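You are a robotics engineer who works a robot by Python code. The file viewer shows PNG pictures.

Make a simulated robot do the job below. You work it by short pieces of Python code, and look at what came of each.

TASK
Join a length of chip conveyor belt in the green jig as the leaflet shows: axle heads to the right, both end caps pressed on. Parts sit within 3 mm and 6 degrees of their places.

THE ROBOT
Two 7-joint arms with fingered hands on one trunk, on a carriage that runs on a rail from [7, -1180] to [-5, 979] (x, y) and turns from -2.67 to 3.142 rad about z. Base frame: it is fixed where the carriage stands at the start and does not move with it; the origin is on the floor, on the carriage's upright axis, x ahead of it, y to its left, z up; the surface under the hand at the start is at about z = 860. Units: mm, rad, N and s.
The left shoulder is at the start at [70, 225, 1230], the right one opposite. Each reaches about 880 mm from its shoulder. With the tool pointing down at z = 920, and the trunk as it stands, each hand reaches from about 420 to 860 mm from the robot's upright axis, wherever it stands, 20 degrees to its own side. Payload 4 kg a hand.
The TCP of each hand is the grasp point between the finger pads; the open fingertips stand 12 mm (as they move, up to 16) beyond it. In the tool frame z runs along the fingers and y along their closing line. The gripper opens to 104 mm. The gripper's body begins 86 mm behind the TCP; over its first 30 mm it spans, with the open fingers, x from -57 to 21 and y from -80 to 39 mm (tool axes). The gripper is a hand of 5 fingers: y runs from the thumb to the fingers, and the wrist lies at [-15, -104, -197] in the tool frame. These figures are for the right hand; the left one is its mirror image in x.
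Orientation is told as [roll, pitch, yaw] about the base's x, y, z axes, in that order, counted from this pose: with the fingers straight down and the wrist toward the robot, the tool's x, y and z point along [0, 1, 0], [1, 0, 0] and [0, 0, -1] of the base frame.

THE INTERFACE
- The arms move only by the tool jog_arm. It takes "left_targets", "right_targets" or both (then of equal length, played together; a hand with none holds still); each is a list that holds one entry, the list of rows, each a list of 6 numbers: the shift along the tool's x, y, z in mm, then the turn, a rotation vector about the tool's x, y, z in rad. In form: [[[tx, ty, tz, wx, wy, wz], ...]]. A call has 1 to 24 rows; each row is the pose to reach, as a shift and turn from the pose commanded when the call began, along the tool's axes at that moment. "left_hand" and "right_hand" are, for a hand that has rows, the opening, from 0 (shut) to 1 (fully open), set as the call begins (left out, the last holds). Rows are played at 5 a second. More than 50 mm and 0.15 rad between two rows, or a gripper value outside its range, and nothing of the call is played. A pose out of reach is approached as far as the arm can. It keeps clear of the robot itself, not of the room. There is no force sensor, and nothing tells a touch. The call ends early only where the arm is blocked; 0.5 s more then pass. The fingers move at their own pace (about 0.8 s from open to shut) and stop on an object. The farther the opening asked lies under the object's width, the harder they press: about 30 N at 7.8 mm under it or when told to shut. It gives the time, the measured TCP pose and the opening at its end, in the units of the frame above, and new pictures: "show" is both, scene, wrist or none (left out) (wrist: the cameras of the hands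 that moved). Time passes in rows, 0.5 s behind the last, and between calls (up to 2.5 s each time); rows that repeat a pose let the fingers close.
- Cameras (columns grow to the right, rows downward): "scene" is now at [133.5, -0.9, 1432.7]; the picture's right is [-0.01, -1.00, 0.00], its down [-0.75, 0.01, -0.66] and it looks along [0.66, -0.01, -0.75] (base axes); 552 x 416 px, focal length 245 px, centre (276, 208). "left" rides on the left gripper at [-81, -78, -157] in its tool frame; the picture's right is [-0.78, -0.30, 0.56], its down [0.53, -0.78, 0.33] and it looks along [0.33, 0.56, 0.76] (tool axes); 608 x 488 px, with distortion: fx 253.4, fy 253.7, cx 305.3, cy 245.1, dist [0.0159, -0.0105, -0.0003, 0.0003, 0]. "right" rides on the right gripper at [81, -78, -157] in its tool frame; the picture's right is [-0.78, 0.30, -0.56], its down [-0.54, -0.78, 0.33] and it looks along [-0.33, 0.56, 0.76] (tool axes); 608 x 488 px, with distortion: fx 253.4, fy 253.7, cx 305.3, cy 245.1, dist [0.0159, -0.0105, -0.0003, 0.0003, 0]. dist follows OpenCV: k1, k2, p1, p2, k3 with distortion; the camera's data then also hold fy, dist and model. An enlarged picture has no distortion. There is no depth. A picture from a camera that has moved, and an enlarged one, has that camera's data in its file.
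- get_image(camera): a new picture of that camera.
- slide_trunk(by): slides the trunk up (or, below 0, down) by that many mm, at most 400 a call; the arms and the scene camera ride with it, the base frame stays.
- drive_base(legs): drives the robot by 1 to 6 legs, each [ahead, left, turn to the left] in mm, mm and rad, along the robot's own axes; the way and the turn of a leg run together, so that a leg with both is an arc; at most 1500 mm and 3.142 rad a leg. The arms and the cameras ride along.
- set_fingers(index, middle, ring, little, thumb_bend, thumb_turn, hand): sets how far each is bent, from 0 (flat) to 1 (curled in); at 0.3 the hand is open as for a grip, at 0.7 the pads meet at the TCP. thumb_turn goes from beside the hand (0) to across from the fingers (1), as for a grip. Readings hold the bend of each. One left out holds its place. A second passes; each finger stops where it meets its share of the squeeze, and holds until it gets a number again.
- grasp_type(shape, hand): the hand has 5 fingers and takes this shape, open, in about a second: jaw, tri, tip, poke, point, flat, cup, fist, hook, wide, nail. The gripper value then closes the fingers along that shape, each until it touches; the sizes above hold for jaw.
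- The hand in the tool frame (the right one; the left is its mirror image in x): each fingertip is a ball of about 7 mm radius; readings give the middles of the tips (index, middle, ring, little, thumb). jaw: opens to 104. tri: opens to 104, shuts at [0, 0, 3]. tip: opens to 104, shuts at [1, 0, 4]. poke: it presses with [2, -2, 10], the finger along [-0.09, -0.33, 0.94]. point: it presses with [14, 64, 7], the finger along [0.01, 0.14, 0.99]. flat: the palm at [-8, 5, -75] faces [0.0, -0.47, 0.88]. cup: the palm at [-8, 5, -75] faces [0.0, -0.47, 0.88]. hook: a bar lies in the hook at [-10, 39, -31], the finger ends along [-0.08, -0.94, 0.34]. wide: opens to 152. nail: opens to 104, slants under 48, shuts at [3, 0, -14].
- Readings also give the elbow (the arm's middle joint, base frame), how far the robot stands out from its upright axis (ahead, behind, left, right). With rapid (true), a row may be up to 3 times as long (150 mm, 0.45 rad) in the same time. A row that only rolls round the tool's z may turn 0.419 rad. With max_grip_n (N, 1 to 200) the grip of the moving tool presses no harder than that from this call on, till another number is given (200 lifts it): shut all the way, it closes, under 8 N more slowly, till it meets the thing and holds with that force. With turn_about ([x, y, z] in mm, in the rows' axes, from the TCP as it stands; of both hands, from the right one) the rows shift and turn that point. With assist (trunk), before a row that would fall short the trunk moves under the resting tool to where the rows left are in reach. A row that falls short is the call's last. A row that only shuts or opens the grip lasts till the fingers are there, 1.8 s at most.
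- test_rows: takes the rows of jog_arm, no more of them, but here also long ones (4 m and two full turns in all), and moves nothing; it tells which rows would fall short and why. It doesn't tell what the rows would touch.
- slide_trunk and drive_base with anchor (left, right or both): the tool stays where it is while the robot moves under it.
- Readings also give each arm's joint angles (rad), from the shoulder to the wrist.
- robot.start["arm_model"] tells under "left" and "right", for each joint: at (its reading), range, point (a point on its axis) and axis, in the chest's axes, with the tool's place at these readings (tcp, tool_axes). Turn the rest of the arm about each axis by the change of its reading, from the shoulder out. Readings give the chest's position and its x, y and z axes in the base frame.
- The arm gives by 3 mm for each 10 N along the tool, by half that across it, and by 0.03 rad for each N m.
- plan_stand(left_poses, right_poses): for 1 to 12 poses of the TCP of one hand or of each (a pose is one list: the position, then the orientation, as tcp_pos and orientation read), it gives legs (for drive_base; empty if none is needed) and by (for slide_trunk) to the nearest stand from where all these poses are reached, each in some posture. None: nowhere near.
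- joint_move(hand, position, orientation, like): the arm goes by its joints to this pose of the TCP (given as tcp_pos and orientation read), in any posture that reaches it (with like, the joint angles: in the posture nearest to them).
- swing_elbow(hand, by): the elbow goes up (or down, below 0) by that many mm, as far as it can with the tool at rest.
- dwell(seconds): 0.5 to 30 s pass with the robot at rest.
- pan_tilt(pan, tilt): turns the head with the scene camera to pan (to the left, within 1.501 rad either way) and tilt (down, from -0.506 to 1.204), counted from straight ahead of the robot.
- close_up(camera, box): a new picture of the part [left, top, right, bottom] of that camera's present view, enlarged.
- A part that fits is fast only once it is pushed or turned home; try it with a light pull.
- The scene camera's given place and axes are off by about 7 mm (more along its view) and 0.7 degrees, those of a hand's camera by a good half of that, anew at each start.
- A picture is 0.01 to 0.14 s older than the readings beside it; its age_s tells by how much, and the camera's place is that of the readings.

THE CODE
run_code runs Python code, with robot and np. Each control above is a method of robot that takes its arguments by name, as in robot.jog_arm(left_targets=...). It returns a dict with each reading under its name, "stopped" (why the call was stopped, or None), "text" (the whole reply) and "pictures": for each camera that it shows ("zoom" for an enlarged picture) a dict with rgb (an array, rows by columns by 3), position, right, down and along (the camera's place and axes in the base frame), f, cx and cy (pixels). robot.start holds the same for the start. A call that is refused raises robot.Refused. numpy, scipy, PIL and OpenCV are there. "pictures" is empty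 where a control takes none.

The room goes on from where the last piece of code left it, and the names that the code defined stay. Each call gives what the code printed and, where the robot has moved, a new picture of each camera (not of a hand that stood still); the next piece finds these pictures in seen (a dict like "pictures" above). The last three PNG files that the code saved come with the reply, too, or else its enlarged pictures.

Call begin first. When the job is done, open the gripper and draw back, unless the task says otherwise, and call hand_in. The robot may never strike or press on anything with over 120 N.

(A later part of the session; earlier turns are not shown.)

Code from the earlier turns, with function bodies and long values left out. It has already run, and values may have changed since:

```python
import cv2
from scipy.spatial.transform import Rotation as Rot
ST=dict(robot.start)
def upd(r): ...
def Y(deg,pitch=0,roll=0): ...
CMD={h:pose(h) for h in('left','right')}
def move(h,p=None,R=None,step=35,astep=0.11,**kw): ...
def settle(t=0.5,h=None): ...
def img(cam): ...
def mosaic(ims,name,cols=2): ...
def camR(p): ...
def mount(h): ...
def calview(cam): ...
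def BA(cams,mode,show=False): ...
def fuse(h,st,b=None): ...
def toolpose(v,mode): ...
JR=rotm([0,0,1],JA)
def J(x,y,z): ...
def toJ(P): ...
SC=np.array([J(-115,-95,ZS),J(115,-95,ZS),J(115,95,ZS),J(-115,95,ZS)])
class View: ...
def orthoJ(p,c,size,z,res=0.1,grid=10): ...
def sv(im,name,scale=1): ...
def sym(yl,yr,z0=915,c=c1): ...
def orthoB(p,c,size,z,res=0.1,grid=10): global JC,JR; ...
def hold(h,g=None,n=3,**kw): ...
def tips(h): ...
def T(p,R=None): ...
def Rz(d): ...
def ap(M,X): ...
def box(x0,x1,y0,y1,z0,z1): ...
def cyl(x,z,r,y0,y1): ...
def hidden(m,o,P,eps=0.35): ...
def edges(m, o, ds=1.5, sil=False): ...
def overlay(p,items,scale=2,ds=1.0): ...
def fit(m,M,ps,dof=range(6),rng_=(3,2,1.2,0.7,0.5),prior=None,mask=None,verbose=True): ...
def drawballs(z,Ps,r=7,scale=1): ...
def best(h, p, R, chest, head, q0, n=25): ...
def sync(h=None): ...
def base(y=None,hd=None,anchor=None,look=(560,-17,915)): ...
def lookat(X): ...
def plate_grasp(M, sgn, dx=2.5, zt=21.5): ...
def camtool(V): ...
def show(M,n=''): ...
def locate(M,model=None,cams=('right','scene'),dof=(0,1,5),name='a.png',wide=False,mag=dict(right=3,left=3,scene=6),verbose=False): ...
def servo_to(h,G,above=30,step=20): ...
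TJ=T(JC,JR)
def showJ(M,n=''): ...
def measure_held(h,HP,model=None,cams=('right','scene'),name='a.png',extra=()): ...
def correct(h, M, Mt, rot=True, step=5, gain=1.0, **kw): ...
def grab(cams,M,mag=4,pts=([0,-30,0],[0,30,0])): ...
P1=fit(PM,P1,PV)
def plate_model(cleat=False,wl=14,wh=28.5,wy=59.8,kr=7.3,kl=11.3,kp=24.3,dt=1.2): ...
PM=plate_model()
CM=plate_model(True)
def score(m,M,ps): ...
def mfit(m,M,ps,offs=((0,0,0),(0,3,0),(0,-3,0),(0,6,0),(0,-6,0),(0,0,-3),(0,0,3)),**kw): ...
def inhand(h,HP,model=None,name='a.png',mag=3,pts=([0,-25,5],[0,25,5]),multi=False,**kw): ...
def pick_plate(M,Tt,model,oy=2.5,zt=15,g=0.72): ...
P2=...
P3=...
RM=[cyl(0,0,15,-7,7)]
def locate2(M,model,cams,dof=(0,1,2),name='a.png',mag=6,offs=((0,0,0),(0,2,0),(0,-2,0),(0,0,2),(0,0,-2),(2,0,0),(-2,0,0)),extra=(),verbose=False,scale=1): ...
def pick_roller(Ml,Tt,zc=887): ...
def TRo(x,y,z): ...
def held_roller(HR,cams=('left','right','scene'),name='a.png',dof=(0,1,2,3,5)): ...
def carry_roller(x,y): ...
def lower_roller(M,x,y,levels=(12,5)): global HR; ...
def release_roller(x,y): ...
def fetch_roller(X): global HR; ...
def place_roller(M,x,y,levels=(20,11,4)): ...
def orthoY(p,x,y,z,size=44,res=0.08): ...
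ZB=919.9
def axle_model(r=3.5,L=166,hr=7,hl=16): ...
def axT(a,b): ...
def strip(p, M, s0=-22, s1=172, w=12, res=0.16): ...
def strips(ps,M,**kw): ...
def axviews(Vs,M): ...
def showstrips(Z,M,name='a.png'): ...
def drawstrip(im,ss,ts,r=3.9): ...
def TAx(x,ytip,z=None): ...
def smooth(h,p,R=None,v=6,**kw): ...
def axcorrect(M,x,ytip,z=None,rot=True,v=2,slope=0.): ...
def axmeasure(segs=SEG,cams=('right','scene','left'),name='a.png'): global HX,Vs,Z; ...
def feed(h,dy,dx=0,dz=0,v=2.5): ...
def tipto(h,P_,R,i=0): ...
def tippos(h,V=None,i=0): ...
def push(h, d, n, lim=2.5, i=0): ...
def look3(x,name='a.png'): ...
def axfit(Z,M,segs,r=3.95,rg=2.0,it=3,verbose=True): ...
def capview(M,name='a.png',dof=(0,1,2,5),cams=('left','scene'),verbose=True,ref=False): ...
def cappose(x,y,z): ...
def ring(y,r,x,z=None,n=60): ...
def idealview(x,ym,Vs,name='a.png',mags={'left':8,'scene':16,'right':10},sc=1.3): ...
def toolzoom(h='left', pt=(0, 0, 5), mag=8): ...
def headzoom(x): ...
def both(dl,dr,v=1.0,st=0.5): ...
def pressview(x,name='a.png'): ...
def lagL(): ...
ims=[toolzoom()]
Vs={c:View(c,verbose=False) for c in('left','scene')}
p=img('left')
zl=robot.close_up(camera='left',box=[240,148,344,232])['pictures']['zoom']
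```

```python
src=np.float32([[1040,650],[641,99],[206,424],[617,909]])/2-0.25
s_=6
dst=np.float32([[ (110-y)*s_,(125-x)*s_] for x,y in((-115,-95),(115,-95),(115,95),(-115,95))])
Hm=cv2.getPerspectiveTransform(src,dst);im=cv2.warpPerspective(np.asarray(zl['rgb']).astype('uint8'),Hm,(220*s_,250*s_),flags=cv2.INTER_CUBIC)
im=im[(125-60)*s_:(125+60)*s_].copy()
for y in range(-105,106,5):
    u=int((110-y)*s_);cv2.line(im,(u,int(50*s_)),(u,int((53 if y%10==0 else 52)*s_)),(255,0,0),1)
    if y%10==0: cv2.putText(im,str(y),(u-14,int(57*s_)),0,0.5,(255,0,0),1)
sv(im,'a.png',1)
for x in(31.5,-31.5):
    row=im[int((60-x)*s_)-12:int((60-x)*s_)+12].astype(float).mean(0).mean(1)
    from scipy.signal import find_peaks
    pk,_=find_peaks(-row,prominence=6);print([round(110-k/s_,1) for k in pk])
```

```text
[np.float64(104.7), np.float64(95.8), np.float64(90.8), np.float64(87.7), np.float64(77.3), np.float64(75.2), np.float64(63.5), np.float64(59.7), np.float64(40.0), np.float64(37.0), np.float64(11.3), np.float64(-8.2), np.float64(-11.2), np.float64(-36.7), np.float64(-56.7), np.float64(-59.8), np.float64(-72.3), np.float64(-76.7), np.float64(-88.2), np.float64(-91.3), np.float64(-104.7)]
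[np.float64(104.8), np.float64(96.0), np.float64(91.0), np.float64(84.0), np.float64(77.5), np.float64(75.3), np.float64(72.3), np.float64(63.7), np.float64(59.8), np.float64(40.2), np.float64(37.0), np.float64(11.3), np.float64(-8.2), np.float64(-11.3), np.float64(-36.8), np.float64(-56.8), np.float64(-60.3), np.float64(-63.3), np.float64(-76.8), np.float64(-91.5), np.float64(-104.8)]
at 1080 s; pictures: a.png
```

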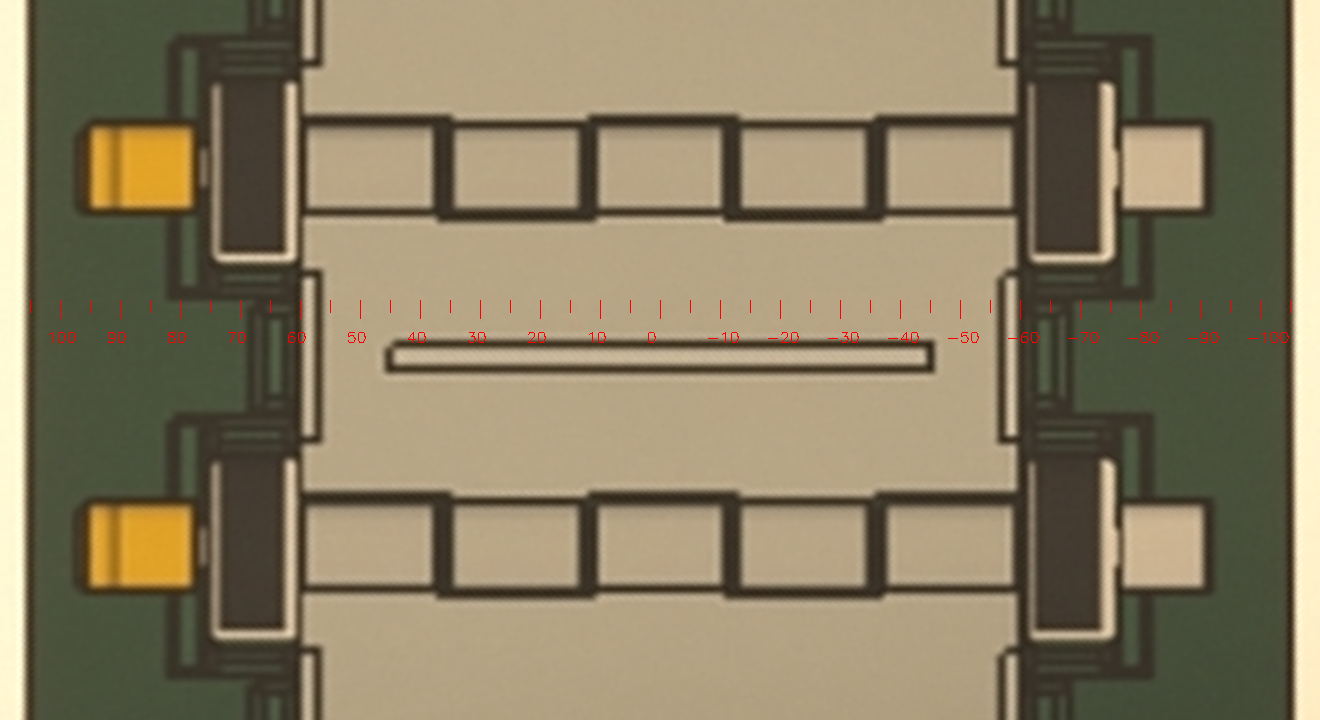

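```python
feed('right',-35,dz=15,v=8)
move('right',np.array([450,-190,1010.]),Y(0,0,25),step=20,astep=0.08)
move('right',np.array([440,-190,1020.]),Y(0,0,0),step=20,astep=0.08)
move('left',np.array([450,175,1020.]),Y(0),step=20)
for h in('left','right'):
    upd(robot.grasp_type(shape='jaw',hand=h));hold(h,1.0,n=6,force=200)
settle(2);lookat(J(0,0,900))
Vs={c:View(c) for c in('scene','left','right')}
def chk(m,M,nm,pts,dof=range(6),mag={'scene':8,'left':4,'right':4}):
    ps=[V.zoom(ap(M,q),mag[c]) for c,V in Vs.items() for q in pts]
    Mf=fit(m,M,ps,dof=dof,rng_=(1.5,1.0,0.7,0.5),verbose=False);D=np.linalg.inv(TJ)@Mf
    print(nm,np.round(toJ(Mf[:3,3]),1),np.round(np.degrees(Rot.from_matrix(JR.T@Mf[:3,:3]).as_euler('xyz')),1));return Mf
fin=[]
for m,M,nm in((PM,P1,'near plate'),(CM,P2,'cleat plate'),(PM,P3,'far plate')): fin.append((m,chk(m,M,nm,[[0,-30,0],[0,30,0]])))
for x in(-31.5,31.5):
    for y in(-67.8,67.8): fin.append((RM,chk(RM,T(J(x,y,ZB),JR),'roller',[[0,0,0]],dof=(0,1,2,3,5))))
    CAPM2=[cyl(0,0,7.5,-9.7,9.7)]
    fin.append((CAPM2,chk(CAPM2,T(J(x,87.4,ZB),JR),'cap',[[0,0,0]],dof=(0,1,2))))
    HM=[cyl(0,0,7,-8,8)];fin.append((HM,chk(HM,T(J(x,-82.8,ZB),JR),'head',[[0,0,0]],dof=(0,1,2))))
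mosaic([Vs['scene'].zoom(J(0,0,ZB),4.5),Vs['left'].zoom(J(0,30,ZB),2.2),Vs['right'].zoom(J(0,-30,ZB),2.2),overlay(Vs['scene'].zoom(J(0,0,ZB),4.5),fin,1)],'a.png',2)
```

```text
right t 1083.7 p [ 450.7 -190.3 1010.6] ori [24.87  0.06 -0.17] err [ 0.7 -0.3  0.6] [-0.13  0.06 -0.17] gap 0.0 elb [235.2, -583.5, 1227.5]
!! None ['right hand out of reach, approached as far as the arm can: row 2 (row 2: joint 4 at its end (1 is at the shoulder); short by 5.0 mm and 0.087 rad)']
right t 1084.4 p [ 452.2 -189.5 1012.2] ori [21.89  0.06 -0.06] err [-0.2  -0.33  0.15] [ 0.03  0.03 -0.03] gap 0.0 elb [250.1, -579.7, 1225.6]
left t 1085.8 p [ 449.   173.7 1019.8] ori [0.23 0.06 0.  ] err [-1.  -1.3 -0.2] [ 0.23  0.06 -0.  ] gap 26.7 elb [191.2, 466.8, 1174.5]
scene screws [0, 1, 2, 3] corr [-0.49  0.79 -0.16  0.88  0.61 -0.3 ] res [-0.04 -0.06  0.    0.01  0.04 -0.05 -0.    0.1 ]
left screws [3] corr [-0.1   0.13  0.04 -0.26 -0.27  0.25] res [-0.01  0.01]
right screws [0, 1, 3] corr [ 0.31 -0.02 -0.27  0.07  0.47  0.33] res [ 0.01  0.02  0.02 -0.01 -0.02 -0.01]
near plate [-63.2   0.1 920.9] [-0.3 -0.3 -0. ]
cleat plate [ -0.4   0.1 921.6] [-0.3  1.5 -0.2]
far plate [ 62.3   0.3 920.9] [-0.2  0.7  0.1]
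roller [-32.  -67.9 921. ] [-0.4  0.  -0.1]
roller [-32.4  67.8 920. ] [-2.8  0.   1.1]
cap [-32.1  87.9 918.8] [0. 0. 0.]
head [-31.8 -82.8 920. ] [0. 0. 0.]
roller [ 31.6 -68.  920.4] [-2.   0.  -0.1]
roller [ 32.   68.2 919.8] [-0.5  0.   2.3]
cap [ 32.   87.8 919.1] [0. 0. 0.]
head [ 31.3 -82.7 920.1] [0. 0. 0.]
at 1125 s; pictures: scene, right, left, a.png
```

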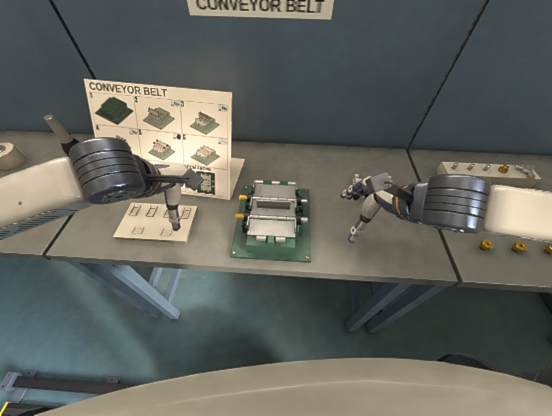

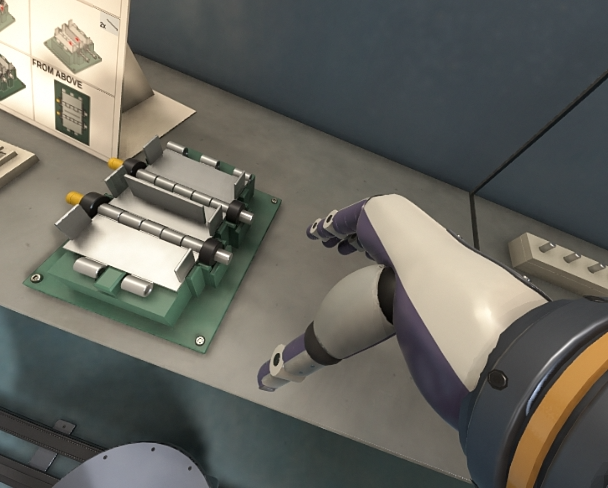

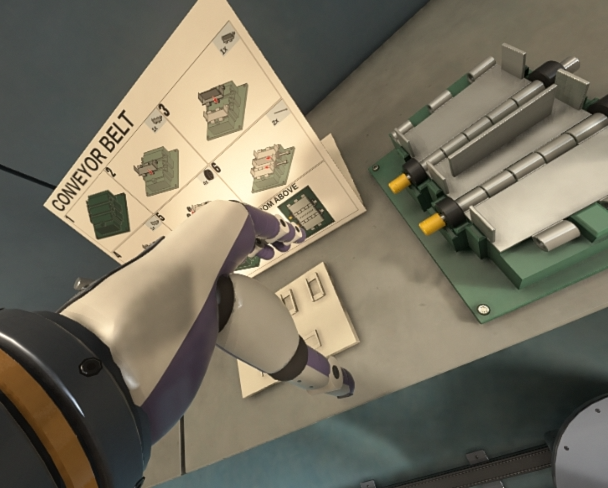

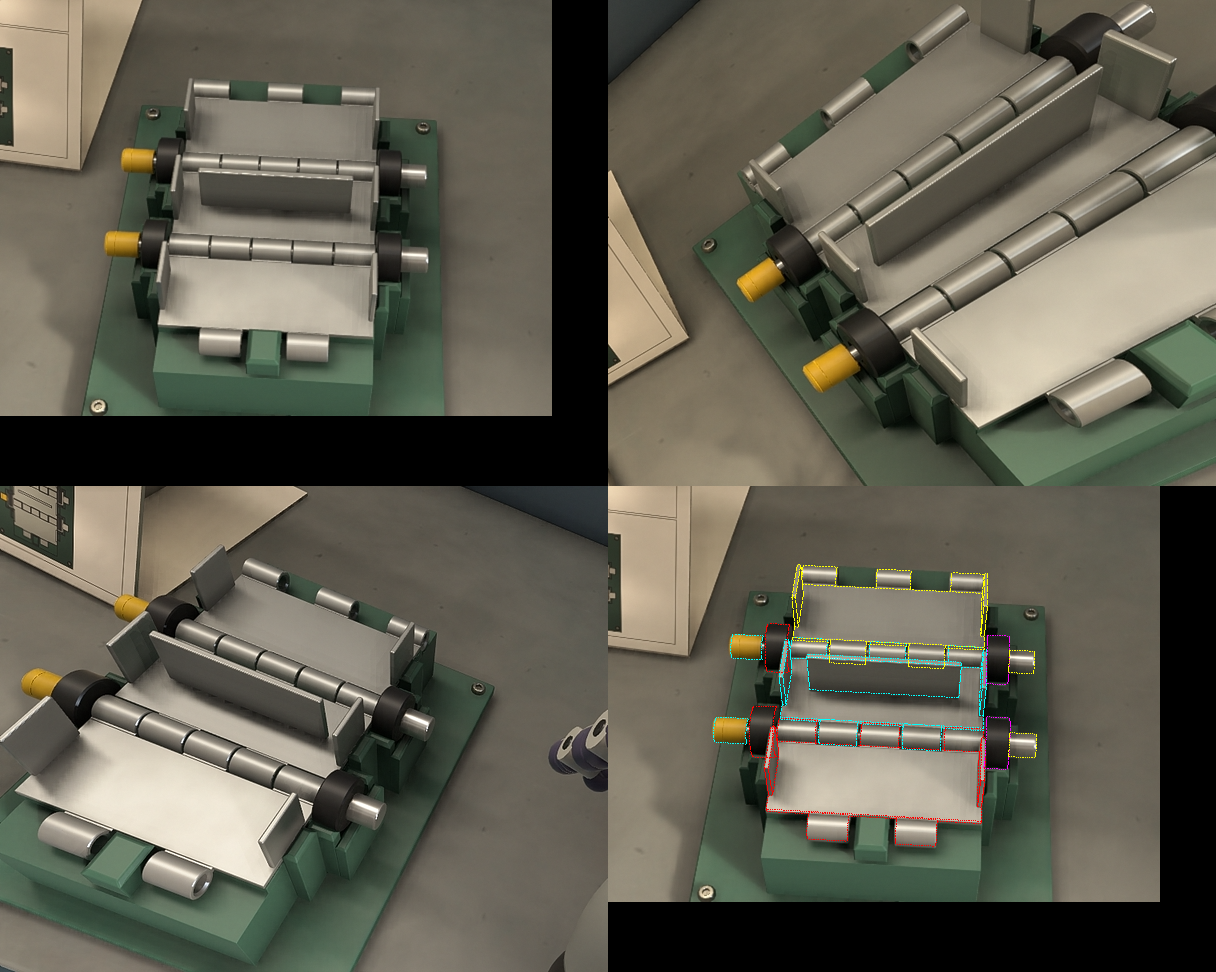

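```python
move('left',CMD['left'][0]+np.array([0,60,90.]),step=20)
move('right',CMD['right'][0]+np.array([20,-70,80.]),step=20)
settle(1);lookat(J(0,0,900))
p0=robot.start['pictures']['scene'];p1=img('scene')
a=orthoB(p0,(630,0),(560,1400),865,res=1.2,grid=0);b=orthoB(p1,(630,0),(560,1400),865,res=1.2,grid=0)
mosaic([a,b],'a.png',1)
V=View('scene',verbose=False);sv(np.asarray(V.zoom(J(0,0,ZB),5)['rgb']),'b.png',1.5)
```

```text
left t 1128.9 p [ 449.2  233.1 1108.8] ori [0.17 0.17 0.  ] err [-0.8 -1.9 -1.2] [ 0.17  0.17 -0.  ] gap 96.3 elb [155.8, 490.5, 1212.6]
right t 1130.9 p [ 471.2 -261.9 1093.9] ori [21.89  0.06 -0.06] err [-1.2  -2.73  1.85] [ 0.03  0.03 -0.03] gap 102.6 elb [174.6, -605.4, 1239.1]
at 1138 s; pictures: scene, right, left, a.png, b.png
```

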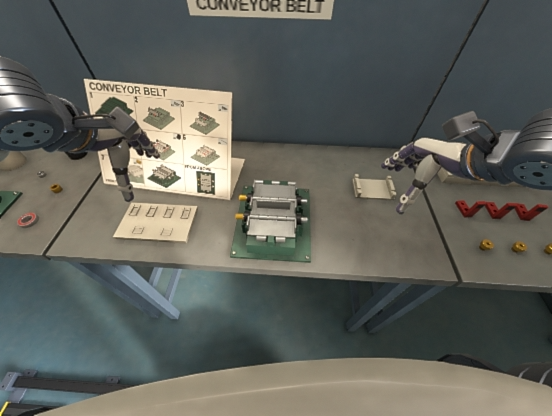

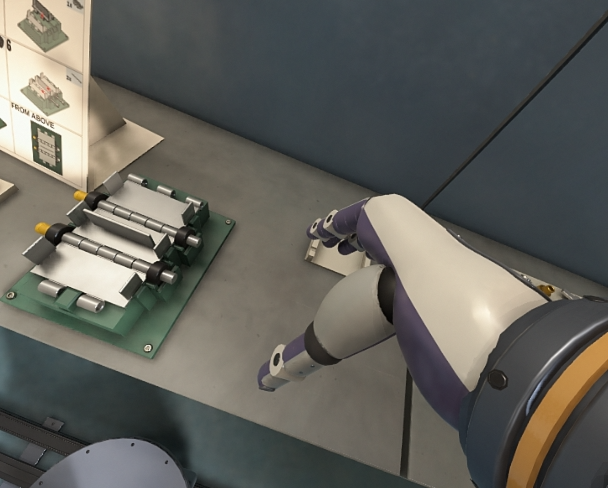

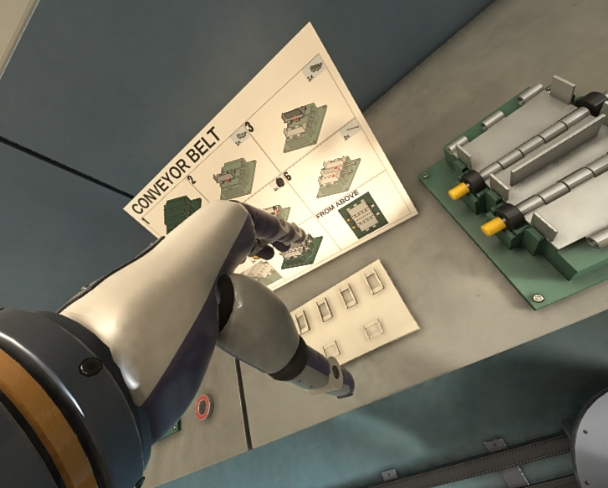

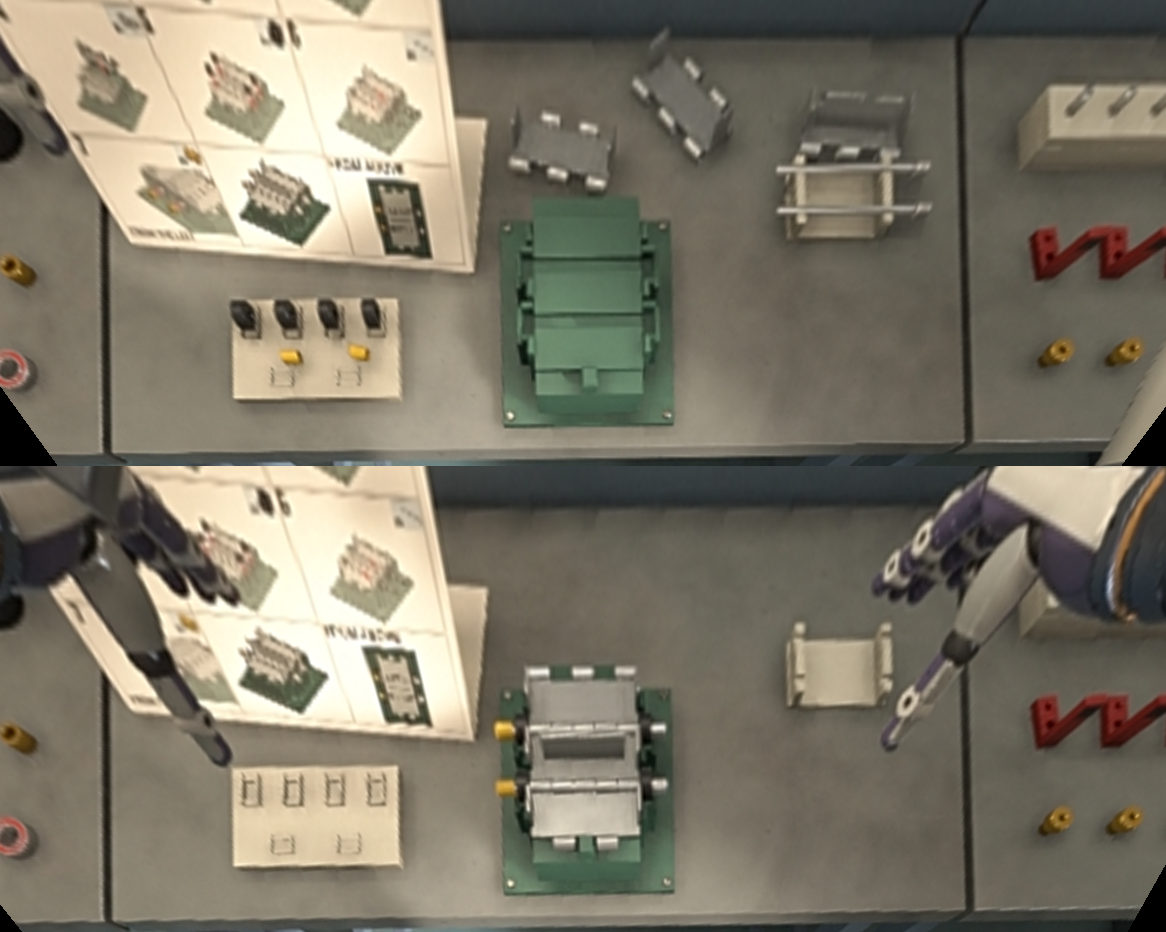

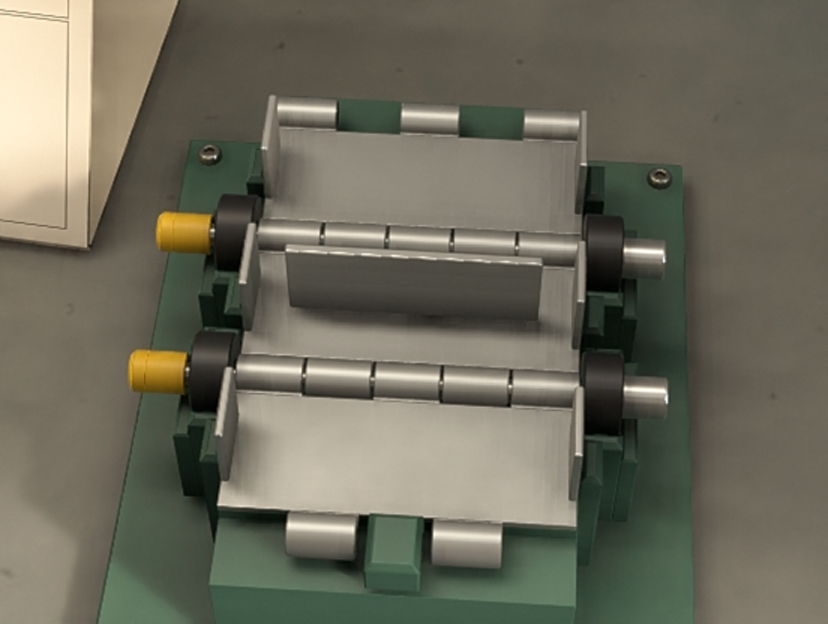

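Request:
hand_in()

```text
Handed in.
```

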